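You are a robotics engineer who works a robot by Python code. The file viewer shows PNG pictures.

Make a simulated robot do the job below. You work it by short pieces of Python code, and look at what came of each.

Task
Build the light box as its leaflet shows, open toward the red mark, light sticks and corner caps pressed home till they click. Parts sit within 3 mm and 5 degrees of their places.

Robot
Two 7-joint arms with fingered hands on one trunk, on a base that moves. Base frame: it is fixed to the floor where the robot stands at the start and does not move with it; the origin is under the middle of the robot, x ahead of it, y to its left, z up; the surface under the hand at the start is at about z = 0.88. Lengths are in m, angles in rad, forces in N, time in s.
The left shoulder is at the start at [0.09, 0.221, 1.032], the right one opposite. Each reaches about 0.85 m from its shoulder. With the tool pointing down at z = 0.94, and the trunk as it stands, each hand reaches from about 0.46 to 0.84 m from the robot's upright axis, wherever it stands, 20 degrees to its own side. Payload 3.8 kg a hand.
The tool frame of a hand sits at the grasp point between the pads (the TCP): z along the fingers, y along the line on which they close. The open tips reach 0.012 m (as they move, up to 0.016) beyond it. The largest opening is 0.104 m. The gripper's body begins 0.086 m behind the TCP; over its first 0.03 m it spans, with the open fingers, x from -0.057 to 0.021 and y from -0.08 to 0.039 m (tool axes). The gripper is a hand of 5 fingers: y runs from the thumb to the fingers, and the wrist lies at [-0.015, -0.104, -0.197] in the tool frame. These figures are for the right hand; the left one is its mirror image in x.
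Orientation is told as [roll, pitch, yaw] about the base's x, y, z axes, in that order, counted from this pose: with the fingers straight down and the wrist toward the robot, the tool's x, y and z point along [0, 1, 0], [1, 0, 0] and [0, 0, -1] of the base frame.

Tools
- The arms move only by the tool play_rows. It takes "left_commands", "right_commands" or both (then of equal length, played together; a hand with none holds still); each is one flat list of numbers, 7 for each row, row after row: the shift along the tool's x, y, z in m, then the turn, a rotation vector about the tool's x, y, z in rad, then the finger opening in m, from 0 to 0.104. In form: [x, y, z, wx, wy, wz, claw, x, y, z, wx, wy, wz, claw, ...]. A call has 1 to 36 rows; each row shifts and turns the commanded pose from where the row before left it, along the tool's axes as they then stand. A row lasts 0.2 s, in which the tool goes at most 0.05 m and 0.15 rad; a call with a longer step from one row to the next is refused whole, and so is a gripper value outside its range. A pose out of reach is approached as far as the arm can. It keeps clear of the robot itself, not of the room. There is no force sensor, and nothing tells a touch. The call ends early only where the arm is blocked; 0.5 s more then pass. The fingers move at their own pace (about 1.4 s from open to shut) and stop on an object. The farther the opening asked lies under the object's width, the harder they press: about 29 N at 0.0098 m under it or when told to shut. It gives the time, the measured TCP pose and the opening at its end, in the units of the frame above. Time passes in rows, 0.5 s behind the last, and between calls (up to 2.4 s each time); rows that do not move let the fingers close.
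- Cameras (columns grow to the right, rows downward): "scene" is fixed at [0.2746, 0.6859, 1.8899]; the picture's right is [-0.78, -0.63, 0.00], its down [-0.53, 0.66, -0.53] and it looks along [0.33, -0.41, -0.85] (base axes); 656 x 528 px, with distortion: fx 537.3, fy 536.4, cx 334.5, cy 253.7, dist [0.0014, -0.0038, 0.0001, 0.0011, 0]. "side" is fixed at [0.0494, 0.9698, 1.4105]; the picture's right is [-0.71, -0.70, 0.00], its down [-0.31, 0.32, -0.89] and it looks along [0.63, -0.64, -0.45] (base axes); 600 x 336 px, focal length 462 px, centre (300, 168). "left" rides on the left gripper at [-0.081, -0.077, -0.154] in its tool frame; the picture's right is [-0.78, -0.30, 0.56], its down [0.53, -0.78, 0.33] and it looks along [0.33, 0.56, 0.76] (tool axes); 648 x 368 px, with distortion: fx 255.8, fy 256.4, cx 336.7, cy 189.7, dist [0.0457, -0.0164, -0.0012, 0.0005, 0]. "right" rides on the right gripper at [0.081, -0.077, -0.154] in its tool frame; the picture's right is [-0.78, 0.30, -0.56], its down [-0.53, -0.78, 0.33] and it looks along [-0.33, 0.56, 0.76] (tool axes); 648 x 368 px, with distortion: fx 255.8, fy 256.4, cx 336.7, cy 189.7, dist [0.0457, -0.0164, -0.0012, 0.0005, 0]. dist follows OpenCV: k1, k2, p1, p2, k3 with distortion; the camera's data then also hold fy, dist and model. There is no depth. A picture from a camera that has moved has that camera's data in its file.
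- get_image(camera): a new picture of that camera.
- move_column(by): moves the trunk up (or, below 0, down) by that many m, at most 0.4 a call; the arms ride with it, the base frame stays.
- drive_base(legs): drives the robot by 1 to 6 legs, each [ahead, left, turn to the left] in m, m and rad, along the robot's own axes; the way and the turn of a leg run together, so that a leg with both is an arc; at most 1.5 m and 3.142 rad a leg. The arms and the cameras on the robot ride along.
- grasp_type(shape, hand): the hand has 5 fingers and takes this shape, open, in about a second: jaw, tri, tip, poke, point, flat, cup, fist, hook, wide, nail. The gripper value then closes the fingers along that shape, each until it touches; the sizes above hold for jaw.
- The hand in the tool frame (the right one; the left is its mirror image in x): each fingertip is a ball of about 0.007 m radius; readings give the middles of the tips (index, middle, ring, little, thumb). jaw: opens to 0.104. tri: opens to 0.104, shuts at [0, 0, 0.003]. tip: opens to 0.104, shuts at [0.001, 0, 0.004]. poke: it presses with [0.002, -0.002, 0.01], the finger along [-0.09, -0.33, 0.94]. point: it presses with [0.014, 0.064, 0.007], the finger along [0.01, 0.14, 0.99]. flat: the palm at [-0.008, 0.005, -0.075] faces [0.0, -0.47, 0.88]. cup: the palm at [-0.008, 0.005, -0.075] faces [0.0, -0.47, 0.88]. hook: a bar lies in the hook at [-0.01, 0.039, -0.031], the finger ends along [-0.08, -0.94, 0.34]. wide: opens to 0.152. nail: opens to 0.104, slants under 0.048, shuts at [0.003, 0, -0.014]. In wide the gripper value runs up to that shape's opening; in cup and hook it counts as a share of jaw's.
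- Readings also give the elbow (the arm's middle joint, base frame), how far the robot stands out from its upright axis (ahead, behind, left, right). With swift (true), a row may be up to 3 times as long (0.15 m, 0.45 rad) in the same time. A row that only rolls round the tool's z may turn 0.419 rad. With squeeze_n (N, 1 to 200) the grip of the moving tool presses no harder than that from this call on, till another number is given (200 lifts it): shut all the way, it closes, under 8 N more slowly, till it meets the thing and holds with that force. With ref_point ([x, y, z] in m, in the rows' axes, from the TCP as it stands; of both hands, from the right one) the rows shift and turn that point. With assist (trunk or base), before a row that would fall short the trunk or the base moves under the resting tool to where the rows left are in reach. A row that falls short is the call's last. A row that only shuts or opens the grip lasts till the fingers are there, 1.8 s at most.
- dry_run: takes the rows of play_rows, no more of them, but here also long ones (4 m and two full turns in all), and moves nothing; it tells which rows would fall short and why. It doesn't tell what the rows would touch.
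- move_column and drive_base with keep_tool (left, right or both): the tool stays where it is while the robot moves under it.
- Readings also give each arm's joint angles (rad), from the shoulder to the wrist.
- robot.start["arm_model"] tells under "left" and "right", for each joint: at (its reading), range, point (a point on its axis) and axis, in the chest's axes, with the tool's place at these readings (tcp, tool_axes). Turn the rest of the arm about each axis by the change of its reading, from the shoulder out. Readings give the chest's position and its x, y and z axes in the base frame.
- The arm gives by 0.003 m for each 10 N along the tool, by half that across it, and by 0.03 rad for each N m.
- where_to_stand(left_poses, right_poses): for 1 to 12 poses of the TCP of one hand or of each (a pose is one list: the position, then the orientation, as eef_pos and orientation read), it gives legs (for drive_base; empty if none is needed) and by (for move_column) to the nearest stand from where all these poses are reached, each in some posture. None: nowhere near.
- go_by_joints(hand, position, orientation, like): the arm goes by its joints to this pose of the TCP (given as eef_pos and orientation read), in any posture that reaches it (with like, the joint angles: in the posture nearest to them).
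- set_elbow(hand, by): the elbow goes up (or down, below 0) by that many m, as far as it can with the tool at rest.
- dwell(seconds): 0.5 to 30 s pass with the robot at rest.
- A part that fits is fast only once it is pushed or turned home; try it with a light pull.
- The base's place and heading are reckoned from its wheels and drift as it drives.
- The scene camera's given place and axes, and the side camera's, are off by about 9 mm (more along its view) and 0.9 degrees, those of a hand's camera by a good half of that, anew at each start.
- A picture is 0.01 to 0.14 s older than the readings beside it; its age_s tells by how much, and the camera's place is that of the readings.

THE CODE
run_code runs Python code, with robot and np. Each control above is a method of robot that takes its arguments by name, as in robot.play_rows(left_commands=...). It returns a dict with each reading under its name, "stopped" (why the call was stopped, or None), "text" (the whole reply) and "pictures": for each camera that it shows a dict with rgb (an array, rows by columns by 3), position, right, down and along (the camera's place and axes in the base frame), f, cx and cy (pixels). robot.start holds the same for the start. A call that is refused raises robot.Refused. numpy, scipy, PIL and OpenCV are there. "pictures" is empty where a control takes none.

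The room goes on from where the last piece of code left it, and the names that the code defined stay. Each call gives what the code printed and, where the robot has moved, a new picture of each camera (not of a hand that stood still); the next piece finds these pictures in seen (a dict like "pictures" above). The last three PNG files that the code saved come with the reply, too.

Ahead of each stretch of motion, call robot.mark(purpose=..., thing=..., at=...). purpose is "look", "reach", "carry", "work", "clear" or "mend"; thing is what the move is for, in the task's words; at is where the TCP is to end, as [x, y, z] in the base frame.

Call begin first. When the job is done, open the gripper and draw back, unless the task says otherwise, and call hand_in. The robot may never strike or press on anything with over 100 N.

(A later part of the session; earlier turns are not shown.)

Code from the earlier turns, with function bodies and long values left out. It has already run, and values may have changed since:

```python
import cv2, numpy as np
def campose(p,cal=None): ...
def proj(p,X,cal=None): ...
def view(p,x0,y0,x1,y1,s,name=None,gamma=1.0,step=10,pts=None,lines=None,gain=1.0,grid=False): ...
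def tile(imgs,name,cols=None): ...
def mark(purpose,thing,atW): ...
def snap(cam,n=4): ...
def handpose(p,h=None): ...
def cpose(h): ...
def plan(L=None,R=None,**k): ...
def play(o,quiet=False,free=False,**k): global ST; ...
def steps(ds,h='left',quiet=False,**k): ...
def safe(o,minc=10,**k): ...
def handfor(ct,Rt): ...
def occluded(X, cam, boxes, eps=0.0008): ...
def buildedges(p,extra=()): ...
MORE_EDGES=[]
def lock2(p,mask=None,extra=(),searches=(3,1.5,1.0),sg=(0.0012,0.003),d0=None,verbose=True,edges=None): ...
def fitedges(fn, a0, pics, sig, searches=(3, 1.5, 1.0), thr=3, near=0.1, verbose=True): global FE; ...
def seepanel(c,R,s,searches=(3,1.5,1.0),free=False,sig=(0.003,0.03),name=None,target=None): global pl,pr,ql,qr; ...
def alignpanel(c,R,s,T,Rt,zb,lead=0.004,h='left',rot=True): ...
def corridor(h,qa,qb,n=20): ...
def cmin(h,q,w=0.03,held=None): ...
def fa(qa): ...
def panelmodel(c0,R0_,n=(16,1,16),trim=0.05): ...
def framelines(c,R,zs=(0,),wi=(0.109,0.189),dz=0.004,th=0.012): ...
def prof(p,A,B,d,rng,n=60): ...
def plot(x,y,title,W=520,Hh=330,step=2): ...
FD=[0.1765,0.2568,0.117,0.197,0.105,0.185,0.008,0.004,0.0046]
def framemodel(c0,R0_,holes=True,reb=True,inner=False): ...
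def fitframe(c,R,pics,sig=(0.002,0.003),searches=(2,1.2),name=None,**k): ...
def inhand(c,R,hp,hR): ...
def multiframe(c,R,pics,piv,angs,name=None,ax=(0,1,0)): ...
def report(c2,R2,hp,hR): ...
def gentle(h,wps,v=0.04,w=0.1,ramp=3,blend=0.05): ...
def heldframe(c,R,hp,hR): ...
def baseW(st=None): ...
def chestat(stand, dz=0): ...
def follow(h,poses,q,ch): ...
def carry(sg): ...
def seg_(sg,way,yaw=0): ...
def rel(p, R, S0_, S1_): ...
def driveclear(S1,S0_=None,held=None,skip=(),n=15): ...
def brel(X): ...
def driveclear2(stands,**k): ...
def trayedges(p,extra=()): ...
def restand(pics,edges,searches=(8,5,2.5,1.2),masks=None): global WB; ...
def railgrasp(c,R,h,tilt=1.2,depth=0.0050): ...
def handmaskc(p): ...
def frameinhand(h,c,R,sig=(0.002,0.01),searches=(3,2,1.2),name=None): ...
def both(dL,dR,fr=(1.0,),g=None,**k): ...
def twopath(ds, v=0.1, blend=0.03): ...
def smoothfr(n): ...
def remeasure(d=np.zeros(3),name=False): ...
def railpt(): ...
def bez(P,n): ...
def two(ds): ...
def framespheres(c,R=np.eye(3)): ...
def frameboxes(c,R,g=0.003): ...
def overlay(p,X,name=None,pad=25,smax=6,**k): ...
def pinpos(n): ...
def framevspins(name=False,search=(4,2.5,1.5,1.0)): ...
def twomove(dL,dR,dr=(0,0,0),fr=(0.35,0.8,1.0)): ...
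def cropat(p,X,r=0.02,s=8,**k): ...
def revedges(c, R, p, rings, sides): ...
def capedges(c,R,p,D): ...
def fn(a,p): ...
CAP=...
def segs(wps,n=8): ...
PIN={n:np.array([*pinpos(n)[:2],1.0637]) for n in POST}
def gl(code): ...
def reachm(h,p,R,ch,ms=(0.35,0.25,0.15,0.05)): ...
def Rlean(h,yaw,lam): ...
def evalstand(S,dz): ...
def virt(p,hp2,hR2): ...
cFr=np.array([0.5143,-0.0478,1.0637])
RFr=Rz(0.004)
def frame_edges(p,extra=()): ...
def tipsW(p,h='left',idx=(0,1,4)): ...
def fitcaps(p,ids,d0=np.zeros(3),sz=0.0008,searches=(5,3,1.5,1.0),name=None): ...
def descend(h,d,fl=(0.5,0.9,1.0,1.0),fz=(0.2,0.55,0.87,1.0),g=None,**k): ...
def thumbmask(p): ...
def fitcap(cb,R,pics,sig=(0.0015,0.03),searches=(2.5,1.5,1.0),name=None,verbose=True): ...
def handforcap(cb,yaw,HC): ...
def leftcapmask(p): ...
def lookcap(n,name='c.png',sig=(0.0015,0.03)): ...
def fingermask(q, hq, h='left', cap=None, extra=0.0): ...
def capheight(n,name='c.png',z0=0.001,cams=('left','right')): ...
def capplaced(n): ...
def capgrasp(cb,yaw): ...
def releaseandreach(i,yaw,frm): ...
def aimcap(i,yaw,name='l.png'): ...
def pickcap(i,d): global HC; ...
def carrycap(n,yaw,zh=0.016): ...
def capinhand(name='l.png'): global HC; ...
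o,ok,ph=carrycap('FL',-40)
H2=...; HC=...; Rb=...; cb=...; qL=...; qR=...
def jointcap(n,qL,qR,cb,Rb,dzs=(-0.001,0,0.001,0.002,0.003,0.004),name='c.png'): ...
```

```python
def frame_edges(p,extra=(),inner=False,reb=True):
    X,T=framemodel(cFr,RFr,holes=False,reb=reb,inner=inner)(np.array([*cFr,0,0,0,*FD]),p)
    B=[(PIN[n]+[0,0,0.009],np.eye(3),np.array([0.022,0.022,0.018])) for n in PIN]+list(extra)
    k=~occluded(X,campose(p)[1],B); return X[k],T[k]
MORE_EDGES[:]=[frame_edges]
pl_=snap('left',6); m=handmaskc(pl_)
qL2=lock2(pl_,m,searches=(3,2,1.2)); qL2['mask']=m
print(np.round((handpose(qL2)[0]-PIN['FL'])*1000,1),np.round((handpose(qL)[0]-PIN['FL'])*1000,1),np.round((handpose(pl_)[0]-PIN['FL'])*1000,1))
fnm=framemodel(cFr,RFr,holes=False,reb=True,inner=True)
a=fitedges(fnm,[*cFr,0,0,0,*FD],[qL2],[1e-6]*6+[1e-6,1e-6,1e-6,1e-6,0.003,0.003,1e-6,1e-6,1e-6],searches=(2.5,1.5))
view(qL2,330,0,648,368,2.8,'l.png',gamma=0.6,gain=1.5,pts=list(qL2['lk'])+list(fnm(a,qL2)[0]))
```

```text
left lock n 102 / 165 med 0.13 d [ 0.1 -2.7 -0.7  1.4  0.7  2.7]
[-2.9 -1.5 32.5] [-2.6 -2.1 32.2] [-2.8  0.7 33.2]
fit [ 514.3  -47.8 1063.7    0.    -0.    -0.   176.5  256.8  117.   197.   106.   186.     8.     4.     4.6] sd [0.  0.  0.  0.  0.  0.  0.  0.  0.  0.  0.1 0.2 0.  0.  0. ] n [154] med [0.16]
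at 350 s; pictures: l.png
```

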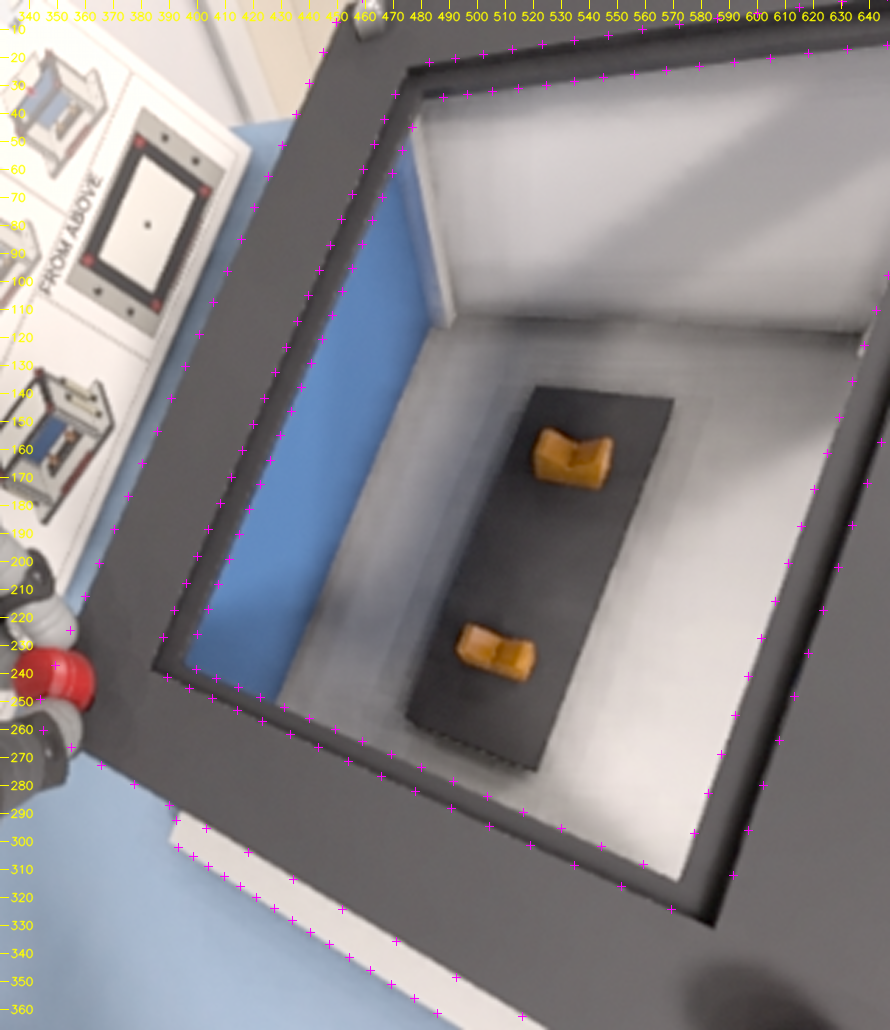

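```python
FD=np.array(FD,float); FD[4]=0.106; FD[5]=0.186
MORE_EDGES[:]=[lambda p,extra=():frame_edges(p,extra,inner=True,reb=(p['cam']=='left'))]
HC=(np.array([-0.001,0.0007,0.0153]),HC[1])
qL,qR,cb,Rb=lookcap('FL'); c3,R3=jointcap('FL',qL,qR,cb,Rb,dzs=(-0.001,0,0.001,0.002))
hp,hR=handpose(qL); HC=((c3-hp)@hR,HC[1]); d=PIN['FL']+[0,0,0.0118]-c3; print(np.round(d*1000,1))
r=descend('left',d,fl=(0.7,1.0,1.0),fz=(0.3,0.75,1.0))
qL,qR,cb,Rb=lookcap('FL')
```

```text
left lock n 169 / 240 med 0.13 d [ 0.1 -2.7 -0.7  1.3  1.3  3.2]
right lock n 286 / 313 med 0.15 d [-1.2 -1.5  0.1  1.7 -1.  -1.8]
cap base - pin (from held pose) [-2.9 -2.7 17.1] tilt [0.1 0.1]
[(np.float64(32.7), [-3.7, -3.0, 17.5]), (np.float64(32.2), [-3.7, -3.0, 17.6]), (np.float64(32.4), [-3.8, -3.0, 17.7]), (np.float64(29.0), [-4.0, -3.0, 18.1])]
fit [ 585.4   64.2 1081.2   14.4   -9.3] sd [0.1 0.1 0.2 8.9 8.9] n [28, 27] med [0.24, 0.24]
cap-pin [-3.7 -2.9 17.5] tilt [-0.4 -0.8] in tool [-1.6  0.2 14.9]
[ 3.7  2.9 -5.7]
left miss mm [ 1.1 -1.2 -0.9] deg [-0.31  0.04  0.17] w 9.5 q [ 1.32  0.42 -0.87  1.63  1.05 -1.49  0.27] t 351.3
left lock n 153 / 239 med 0.12 d [-0.8 -2.1 -0.9  2.8  0.3  2.8]
right lock n 292 / 313 med 0.14 d [-1.2  0.1 -0.9  2.9 -2.1 -2.4]
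cap base - pin (from held pose) [ 1.3  0.2 11.7] tilt [0.  0.1]
at 351 s; pictures: scene, left, side, c.png
```

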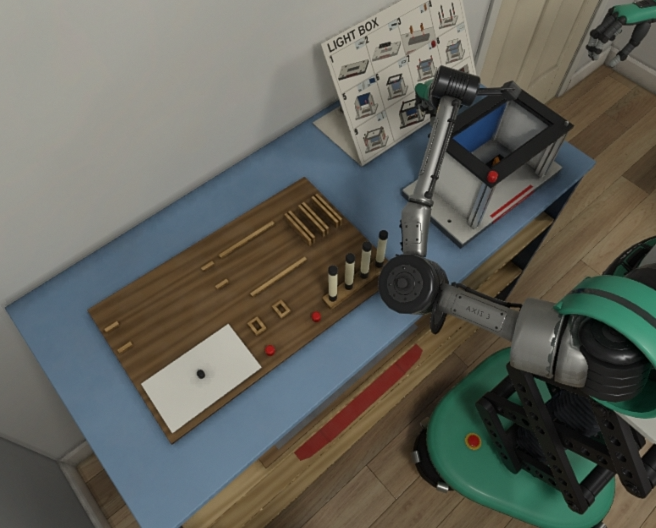

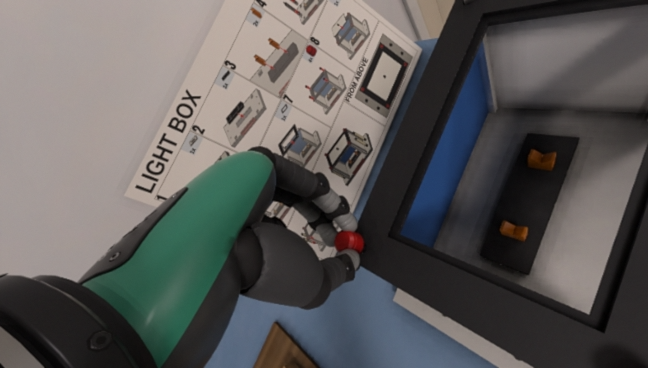

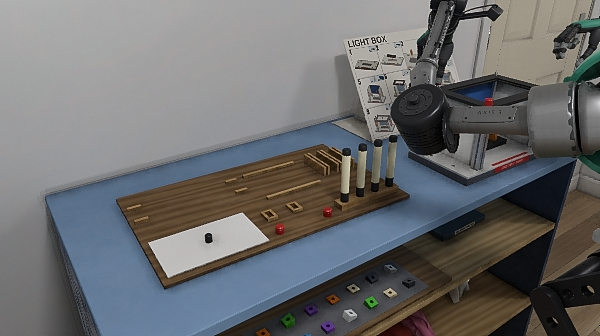

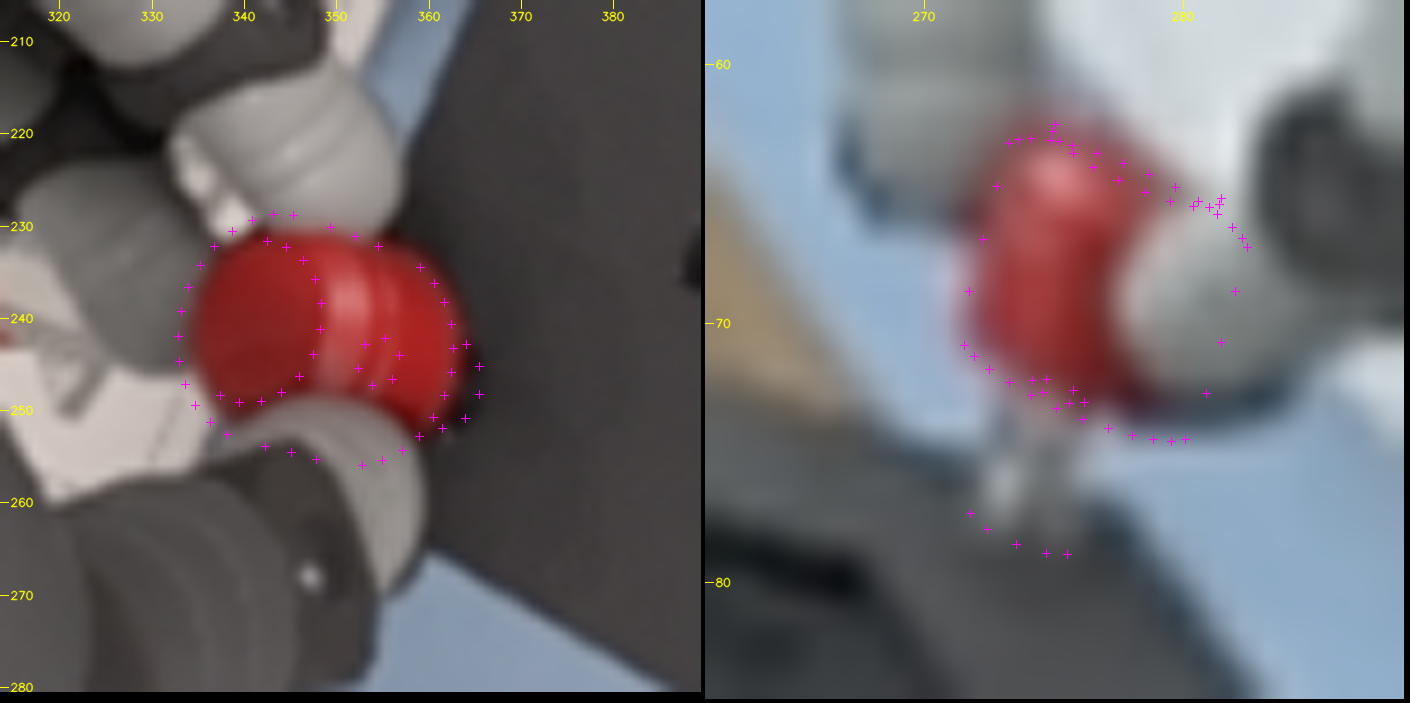

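```python
r=descend('left',(-0.0009,-0.0002,-0.0075),fl=(1,1,1),fz=(0.15,0.6,1.0))
qL,qR,cb,Rb=lookcap('FL')
```

```text
left miss mm [ 0.5 -0.3 -1.4] deg [-0.31  0.04  0.17] w 9.6 q [ 1.31  0.42 -0.88  1.64  1.04 -1.48  0.28] t 352.4
left lock n 138 / 240 med 0.12 d [-0.7 -2.6  0.1  1.4  0.2  3. ]
right lock n 290 / 313 med 0.14 d [-1.3  0.2 -0.8  2.6 -1.9 -2.6]
cap base - pin (from held pose) [0.6 0.1 3.8] tilt [-0.1  0.1]
at 352 s; pictures: scene, left, side, c.png
```

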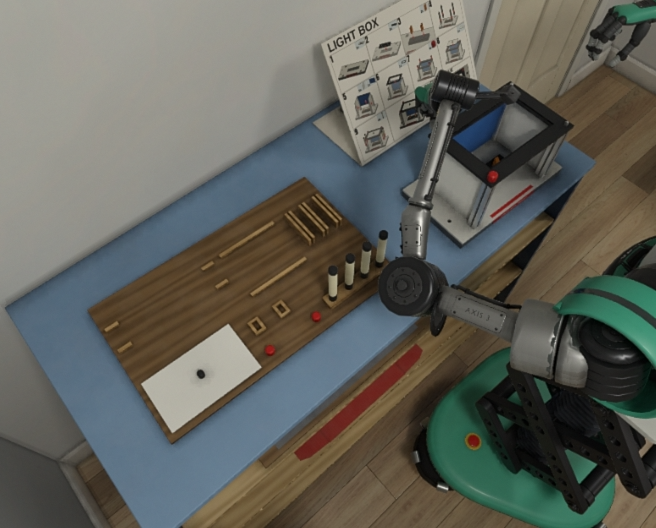

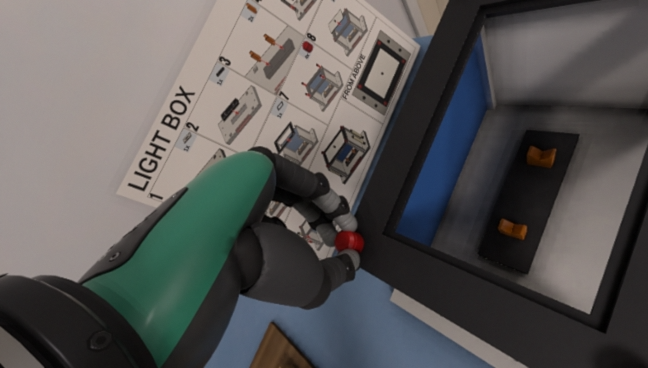

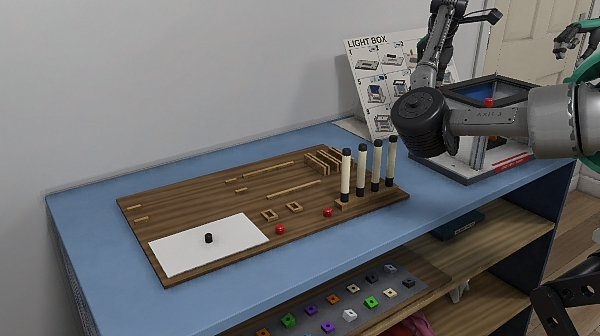

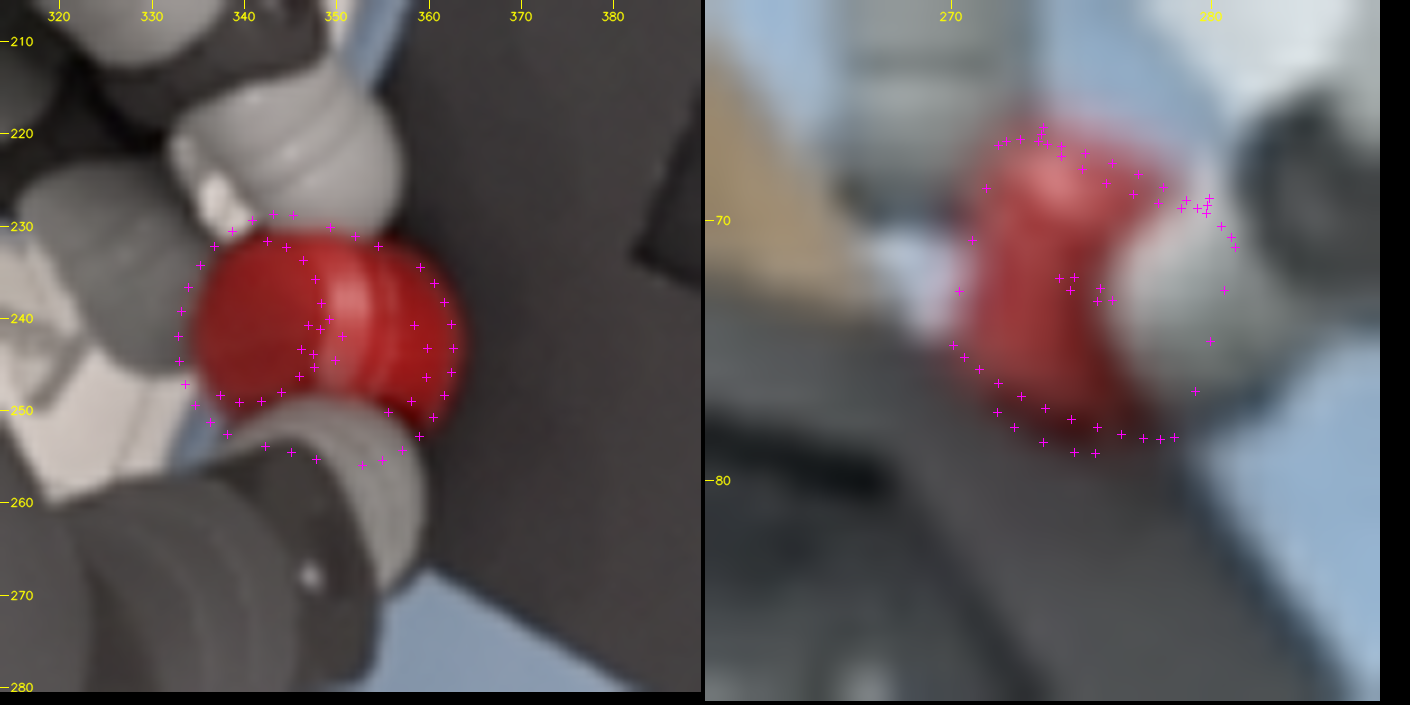

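```python
mark('work','red corner cap',cpose('left')[0]-[0,0,0.0085])
def capcrop(n,qs,name='cmp.png',w=16):
    ims=[]
    for q in qs:
        uv=proj(q,np.array([PIN[n]+[0,0,0.004]]))[0]; u,v=int(round(uv[0])),int(round(uv[1])); ims.append(view(q,u-w,v-w,u+w,v+w,224/w,gamma=0.7,step=5))
    tile(ims,name)
steps([(0,0,-0.003),(0,0,-0.003),(0,0,-0.0025),(0,0,0)],'left')
qL,QRa=capheight('FL',z0=0.0003)
steps([(0,0,0.0035),(0,0,0.0033),(0,0,0)],'left')
qL,QRb=capheight('FL',z0=0.0005)
capcrop('FL',[QRa,QRb])
```

```text
steps read [ 1.2 -0.7 -3. ] off [ 1.7 -1.   4.1] [-0.1   0.01  0.11] w 0.0105
left lock n 133 / 239 med 0.13 d [-1.9 -1.9  0.2  0.4 -1.5  5.5]
right lock n 300 / 314 med 0.19 d [-2.9 -0.2 -0.3 -0.1 -1.8 -2.1]
left cap base - pin [ 0.15 -0.06  0.42] n 30 med 0.21
right cap base - pin [ 0.11 -0.04  2.53] n 28 med 0.37
hand z 14.2 cmd z 11.2 xy [1.4 1.7]
steps read [ 0.1 -0.6  0.6] off [ 1.8 -1.6 -2.1] [0.05 0.19 0.29] w 0.0099
left lock n 138 / 239 med 0.15 d [-0.3 -2.6 -1.1  1.7  1.2  4.9]
right lock n 292 / 314 med 0.17 d [-0.4  0.2 -0.6  0.8 -4.9  0.2]
left cap base - pin [0.18 0.03 0.36] n 29 med 0.24
right cap base - pin [ 0.19 -0.08  2.57] n 29 med 0.30
hand z 15.6 cmd z 18.0 xy [1.4 1.5]
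at 355 s; pictures: scene, side, c.png, cmp.png
```

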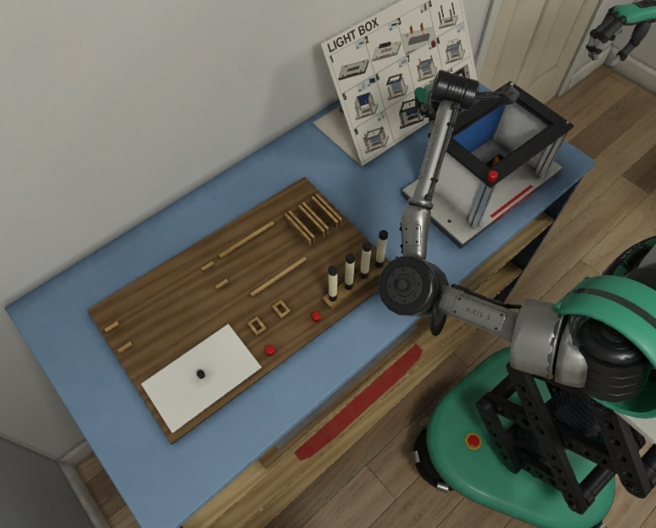

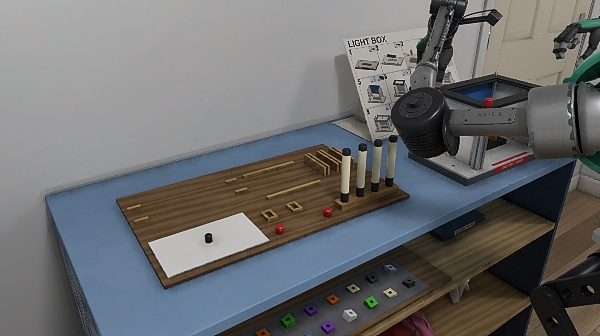

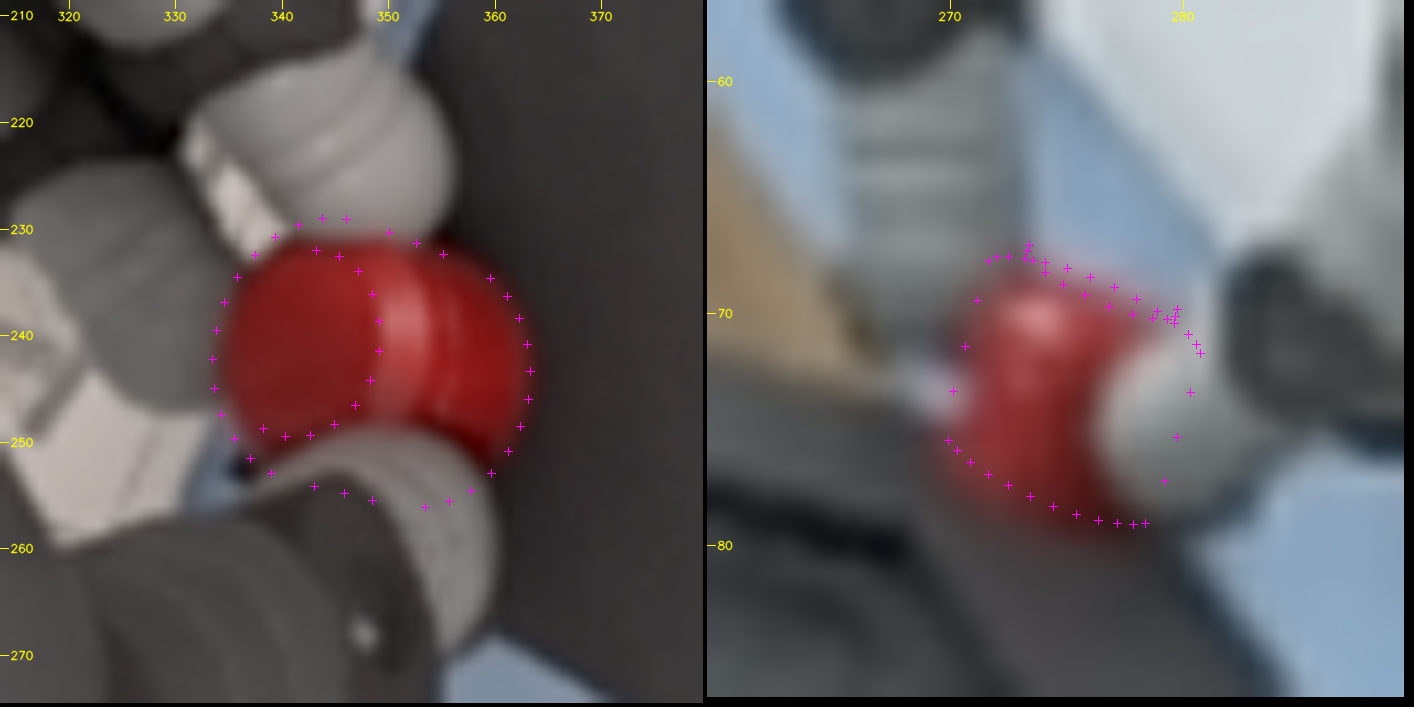

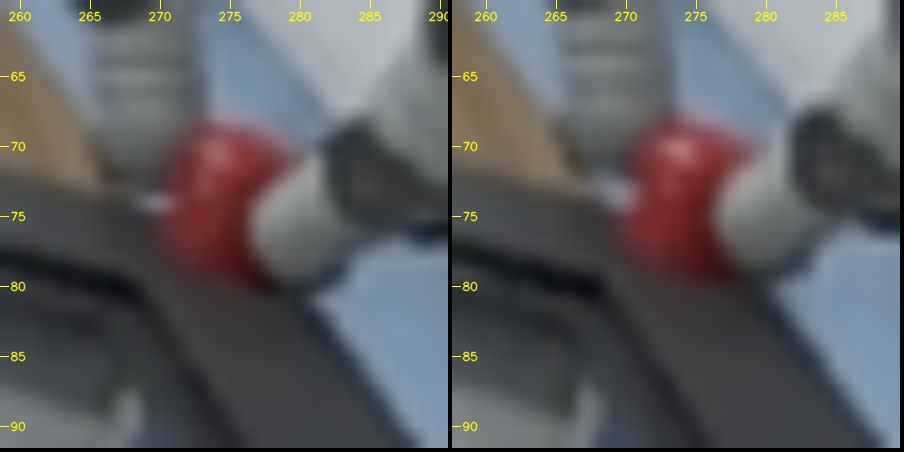

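```python
steps([(0,0,0.0016),(0,0,0)],'left')
qL,QRc=capheight('FL',z0=0.0005)
capcrop('FL',[QRa,QRb,QRc])
```

```text
steps read [-0.7  1.4  1.5] off [ 1.1 -0.2 -2.2] [0.05 0.19 0.29] w 0.0098
left lock n 137 / 239 med 0.14 d [-1.5 -1.7  0.   1.6  3.4  8.3]
right lock n 288 / 313 med 0.16 d [-0.4  0.7 -0.7  0.3 -5.1  0.5]
left cap base - pin [0.21 0.06 0.69] n 29 med 0.38
right cap base - pin [ 0.18 -0.08  2.75] n 28 med 0.41
hand z 16.0 cmd z 19.6 xy [1.6 1.5]
at 355 s; pictures: scene, side, c.png, cmp.png
```

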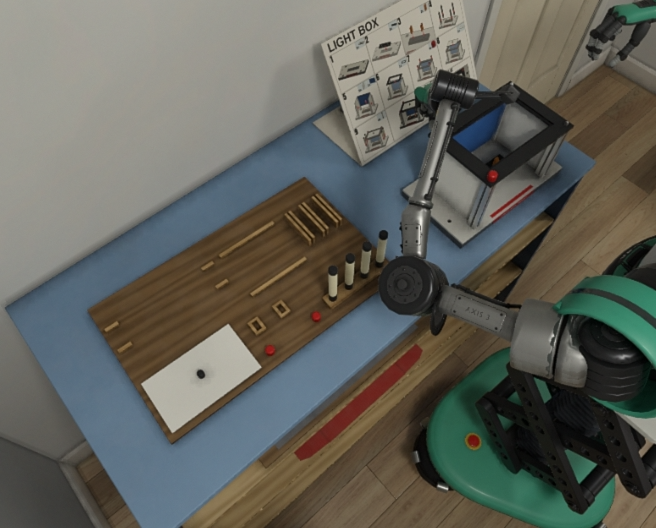

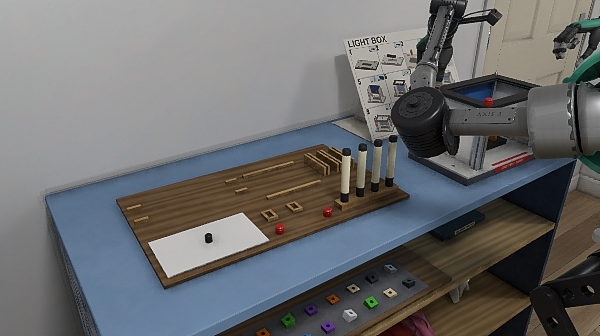

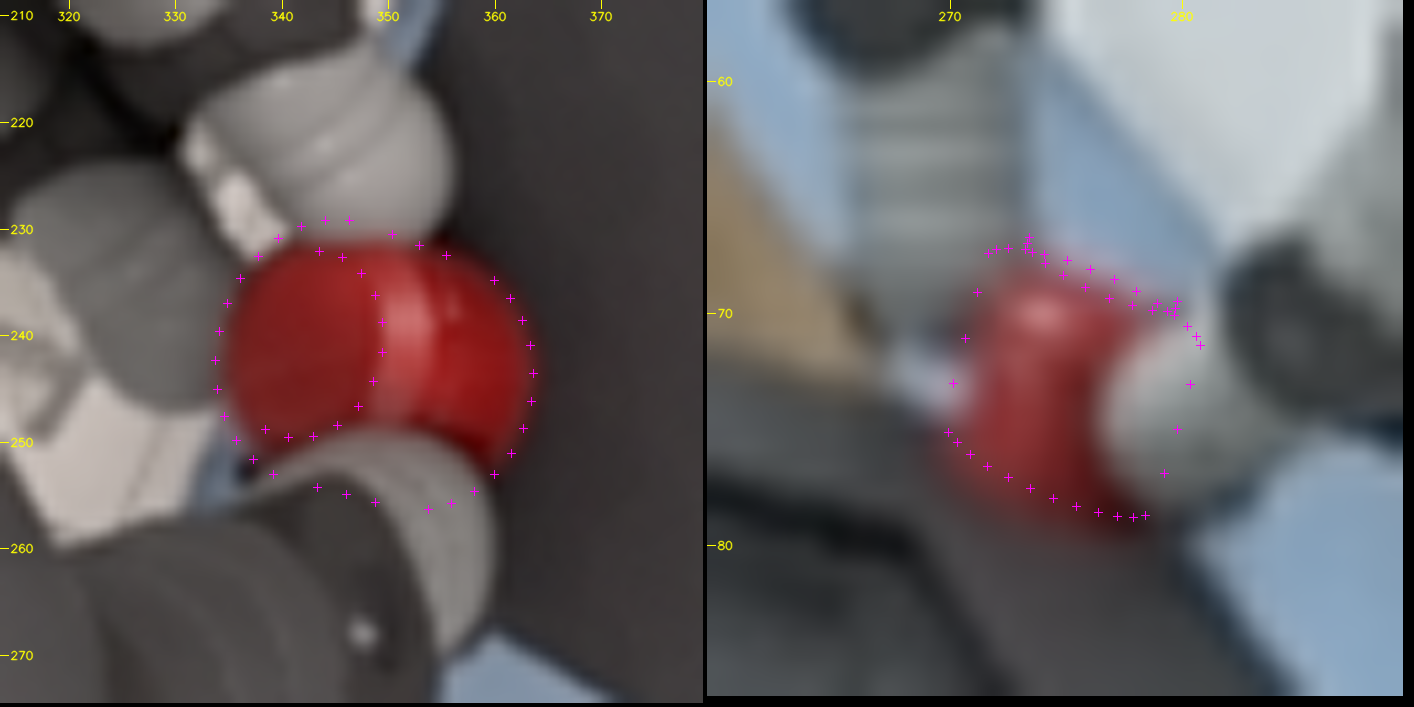

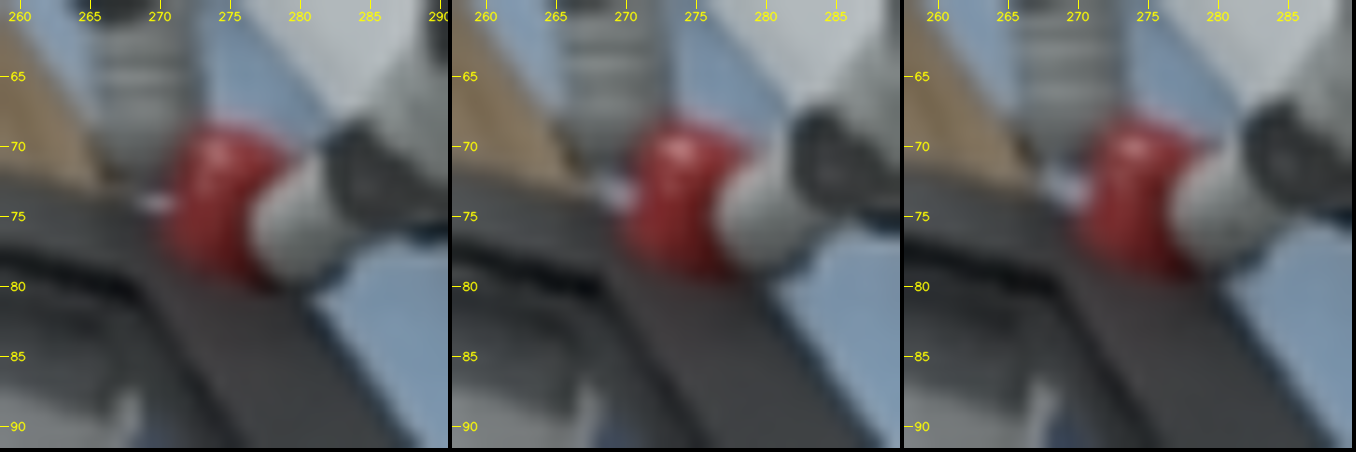

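```python
capplaced('FL')
def release(i,yaw,n,down=0.005):
    pc_,Rc_=cpose('left'); pg,Rg=capgrasp(CAP[i],yaw); p1=pc_-[0,0,down]
    o1={'left':[(pc_-[0,0,down*0.6],Rc_,0.0),(p1,Rc_,0.0),(p1,Rc_,0.0),(p1+[0,0,0.001],Rc_,0.022),(p1+[0,0,0.002],Rc_,0.028)]}
    mark('clear','red corner cap',p1+[0,0,0.045]); play(o1)
    w=plan(L=[(p1+[0,0,0.05],Rc_,0.03),(np.array([pg[0],min(pg[1],0.50),1.125]),Rg,0.03),(np.array([pg[0],pg[1]+0.005,1.04]),Rg,0.03),(pg+[0,0,0.022],Rg,0.03)],blend=0.04)
    ok=safe(w,12,skip=('caps','cap'+n,'p'+n,'fr0','fr1','fr2','fr3','dif'))
    if ok: mark('reach','red corner cap',pg); r=play(w,free=True); print(r['stopped'])
    return ok
if release(3,-20,'FL'): d,dC=aimcap(3,-20)
```

```text
left miss mm [ 0.8 -0.1  0.5] deg [0.05 0.11 0.11] w 22.5 q [ 1.31  0.42 -0.88  1.64  1.04 -1.48  0.27] t 356.6
left n 19 bad [] margin 0.41 end q [ 0.66  1.71 -0.89  1.56  2.13 -0.71 -0.73] elbow [0.09 0.57 1.22] zmin 1.13 clear [(28, 'tray', 10, 18), (36, 'wb', 10, 0), (48, 'tray', 10, 17)]
dry 19 rows: every row is in reach
left miss mm [ 3.6 -1.  -0.3] deg [ 0.05 -0.02  0.11] w 29.2 q [ 0.7   1.7  -0.91  1.56  2.1  -0.73 -0.7 ] t 361.0
None
fit [-0.5 -0.9  0.2] sd [0.1 0.1 0.1] n [75] med [0.14]
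move [ -2.7  -0.4 -23.1]
at 361 s; pictures: scene, left, side, l.png
```

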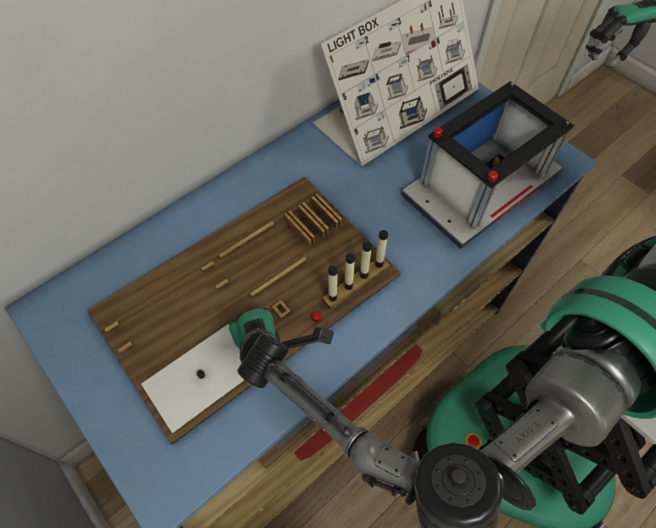

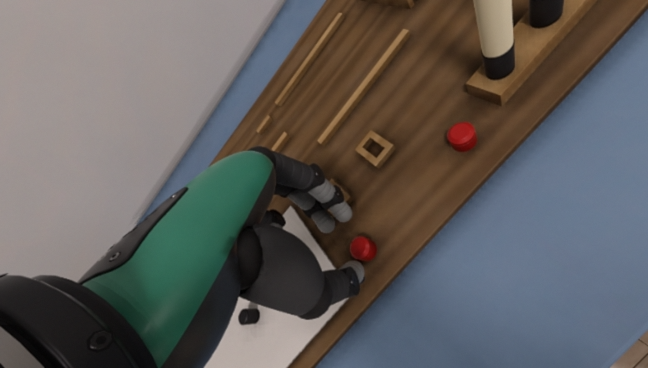

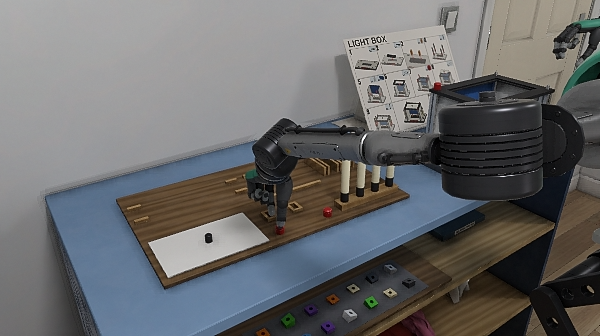

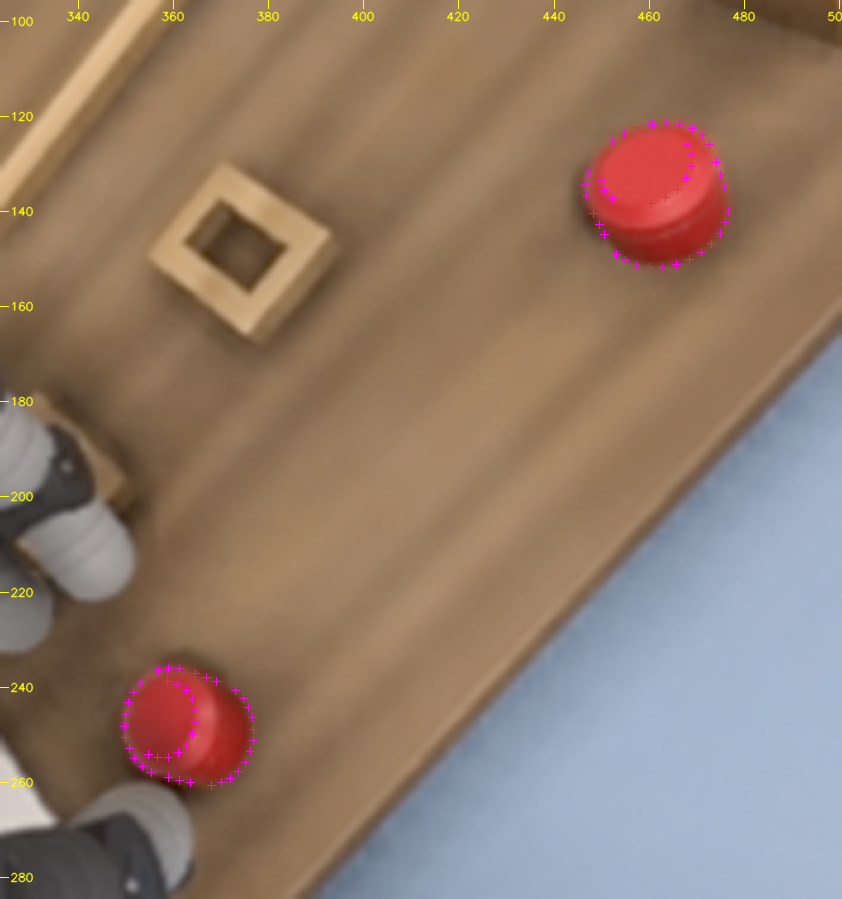

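```python
PCAP=pickcap(3,d)
HC=(HC[0]+[-0.0009,-0.0009,-0.0019],HC[1])
o,ok,ph=carrycap('FR',-45)
print([np.round(a[0]*1000).tolist() for a in o['left']][-7:])
```

```text
left miss mm [ 1.3  1.6 -0.1] deg [0.11 0.02 0.14] w 29.2 q [ 0.68  1.68 -0.95  1.55  2.12 -0.67 -0.74] t 362.2
grip 0.0092 [[-0.0097, 0.014, 0.0036], [0.009, 0.009, 0.0042], [0.025, -0.0066, -0.058], [0.0362, -0.0079, -0.0642], [-0.0003, -0.0138, 0.0034]] None
fit [486.7 588.  888.    7.6  -6. ] sd [0.2 0.1 0.2 9.2 8.6] n [28] med [0.29]
cap in tool [-1.3  2.  16.4] [-0.006 -0.003 -1.   ]
left n 25 bad [] margin 0.15 end q [ 1.57 -0.25 -1.04  0.93  0.97 -1.32  0.28] elbow [0.36 0.18 1.18] zmin 1.12 clear [(12, 'fr1', 0, 24, 'held'), (20, 'fr1', 15, 24), (28, 'dif', 0, 0, 'held')]
dry 25 rows: every row is in reach
[[547.0, 38.0, 1127.0], [551.0, -3.0, 1128.0], [558.0, -43.0, 1128.0], [567.0, -83.0, 1126.0], [577.0, -120.0, 1119.0], [588.0, -156.0, 1110.0], [590.0, -161.0, 1094.0]]
at 364 s; pictures: scene, left, side, l.png
```

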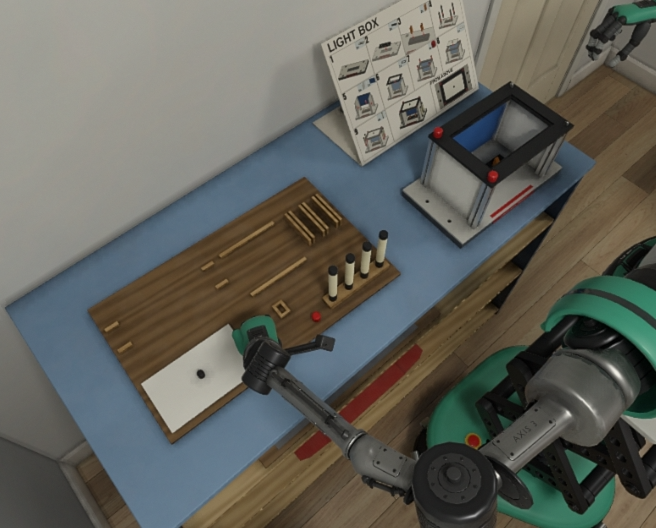

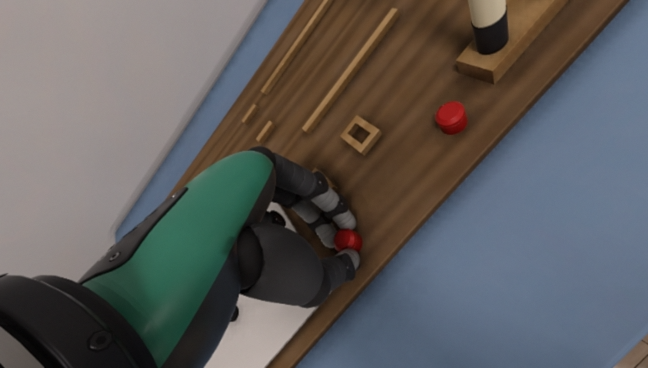

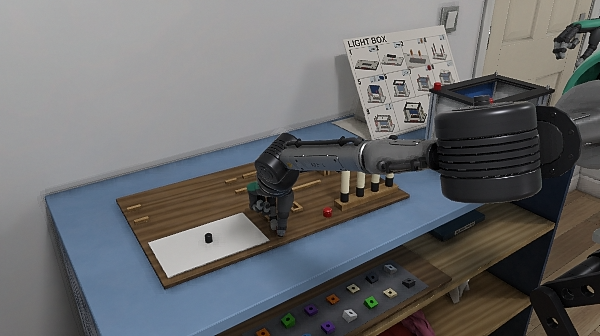

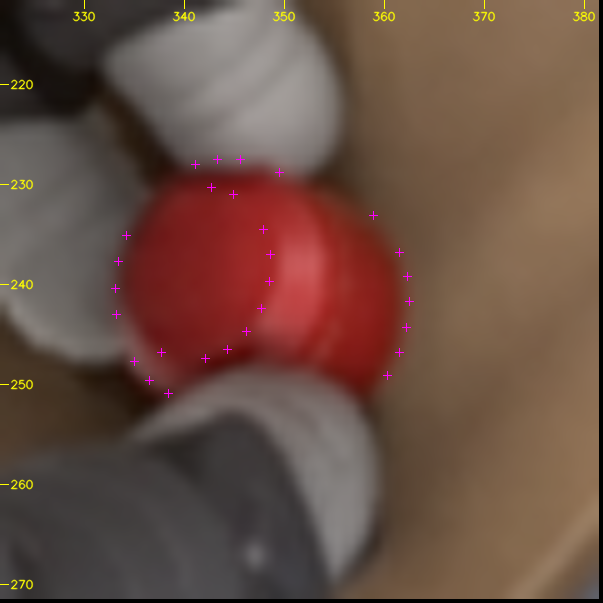

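```python
mark('carry','red corner cap',ph-[0,0,0.016]); r=play(o,free=True); print(r['stopped'])
H2=capinhand(name=None); HC=(H2[0],HC[1])
qL,qR,cb,Rb=lookcap('FR',name='c0.png'); c3,R3=jointcap('FR',qL,qR,cb,Rb,dzs=(-0.002,-0.001,0,0.001,0.002))
```

```text
left miss mm [-0.1 -0.  -0.6] deg [ 0.22 -0.01 -0.33] w 9.9 q [ 1.71 -0.19 -1.32  0.93  1.26 -1.19  0.34] t 369.2
None
fit [ 588.9 -163.1 1077.8  -10.2   -9.3] sd [ 0.4  0.1  0.6 10.8  9.8] n [36] med [0.11]
cap in tool [-2.4  2.1 14.4] [-0.005 -0.017 -1.   ]
left lock n 96 / 260 med 0.10 d [-1.1 -2.6  1.9  1.2 -0.7  3.4]
right lock n 291 / 314 med 0.13 d [-0.2  0.1 -0.2  1.3 -2.6 -1. ]
cap base - pin (from held pose) [-1.2 -2.  16.1] tilt [-0.1 -0.4]
[(np.float64(31.4), [0.3, -2.0, 13.7]), (np.float64(38.3), [-1.2, -2.0, 16.2]), (np.float64(38.6), [-1.2, -2.0, 16.2]), (np.float64(36.7), [-1.4, -2.0, 16.5]), (np.float64(36.7), [-1.5, -2.0, 16.7])]
fit [ 587.8 -165.1 1080.     3.8   -8.9] sd [0.1 0.1 0.1 8.1 7.8] n [33, 27] med [0.14, 0.36]
cap-pin [-1.3 -2.  16.3] tilt [-0.6 -0.6] in tool [-2.4  2.  14.2]
at 369 s; pictures: scene, left, side, c0.png, c.png
```

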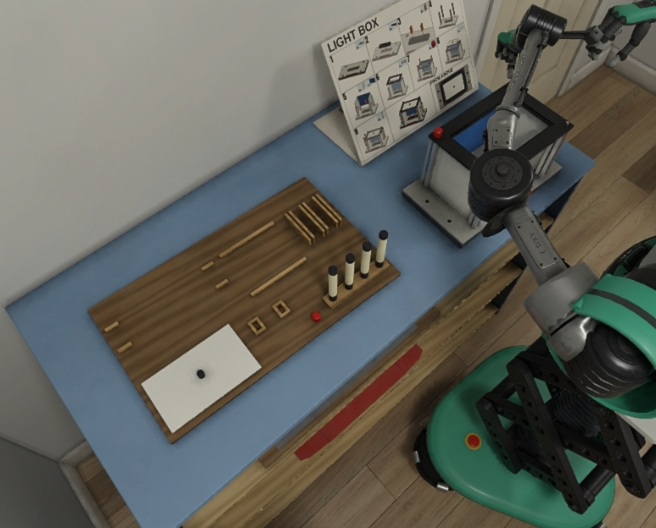

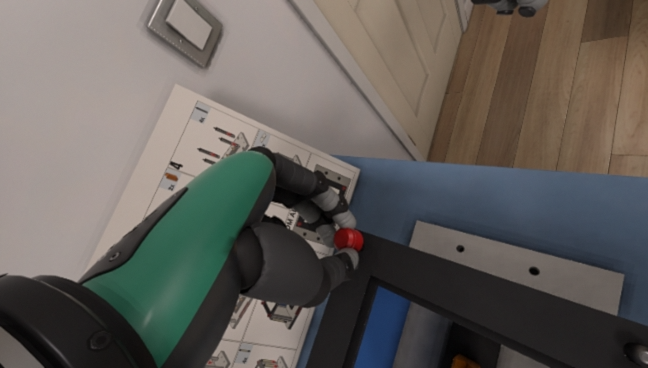

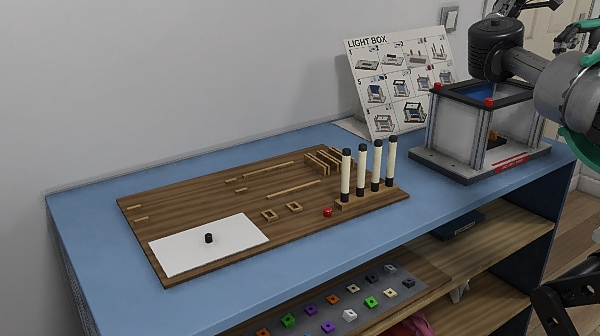

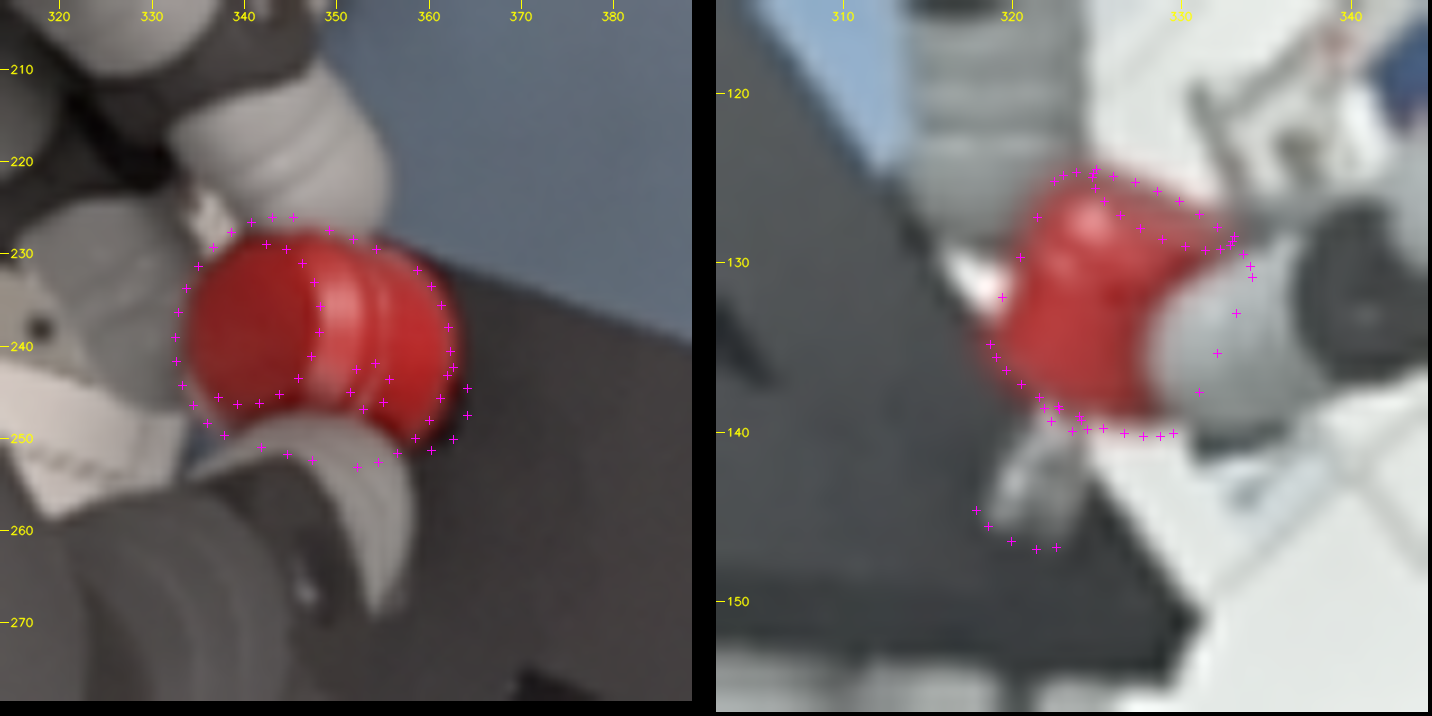

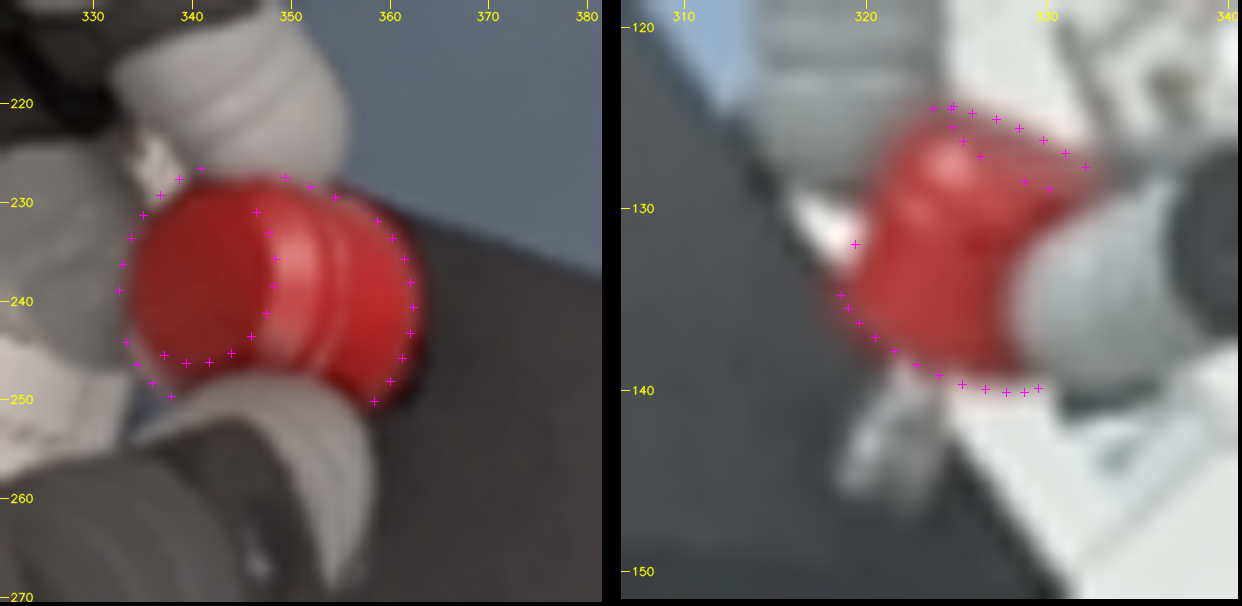

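```python
r=descend('left',(0.0011,0.0018,-0.0118),fl=(0.8,1,1,1,1),fz=(0.1,0.25,0.45,0.75,1.0))
qL,qR,cb,Rb=lookcap('FR')
```

```text
left miss mm [ 0.9 -0.3 -1. ] deg [ 0.04  0.04 -0.07] w 8.6 q [ 1.78 -0.16 -1.48  0.95  1.41 -1.09  0.36] t 370.7
left lock n 94 / 261 med 0.11 d [-1.  -1.8  0.8  4.8 -1.2  0.9]
right lock n 295 / 314 med 0.16 d [ 0.   0.2 -0.4  1.6 -2.6 -0.9]
cap base - pin (from held pose) [ 0.6 -0.   3.9] tilt [-0.  -0.3]
at 371 s; pictures: scene, left, side, c.png
```

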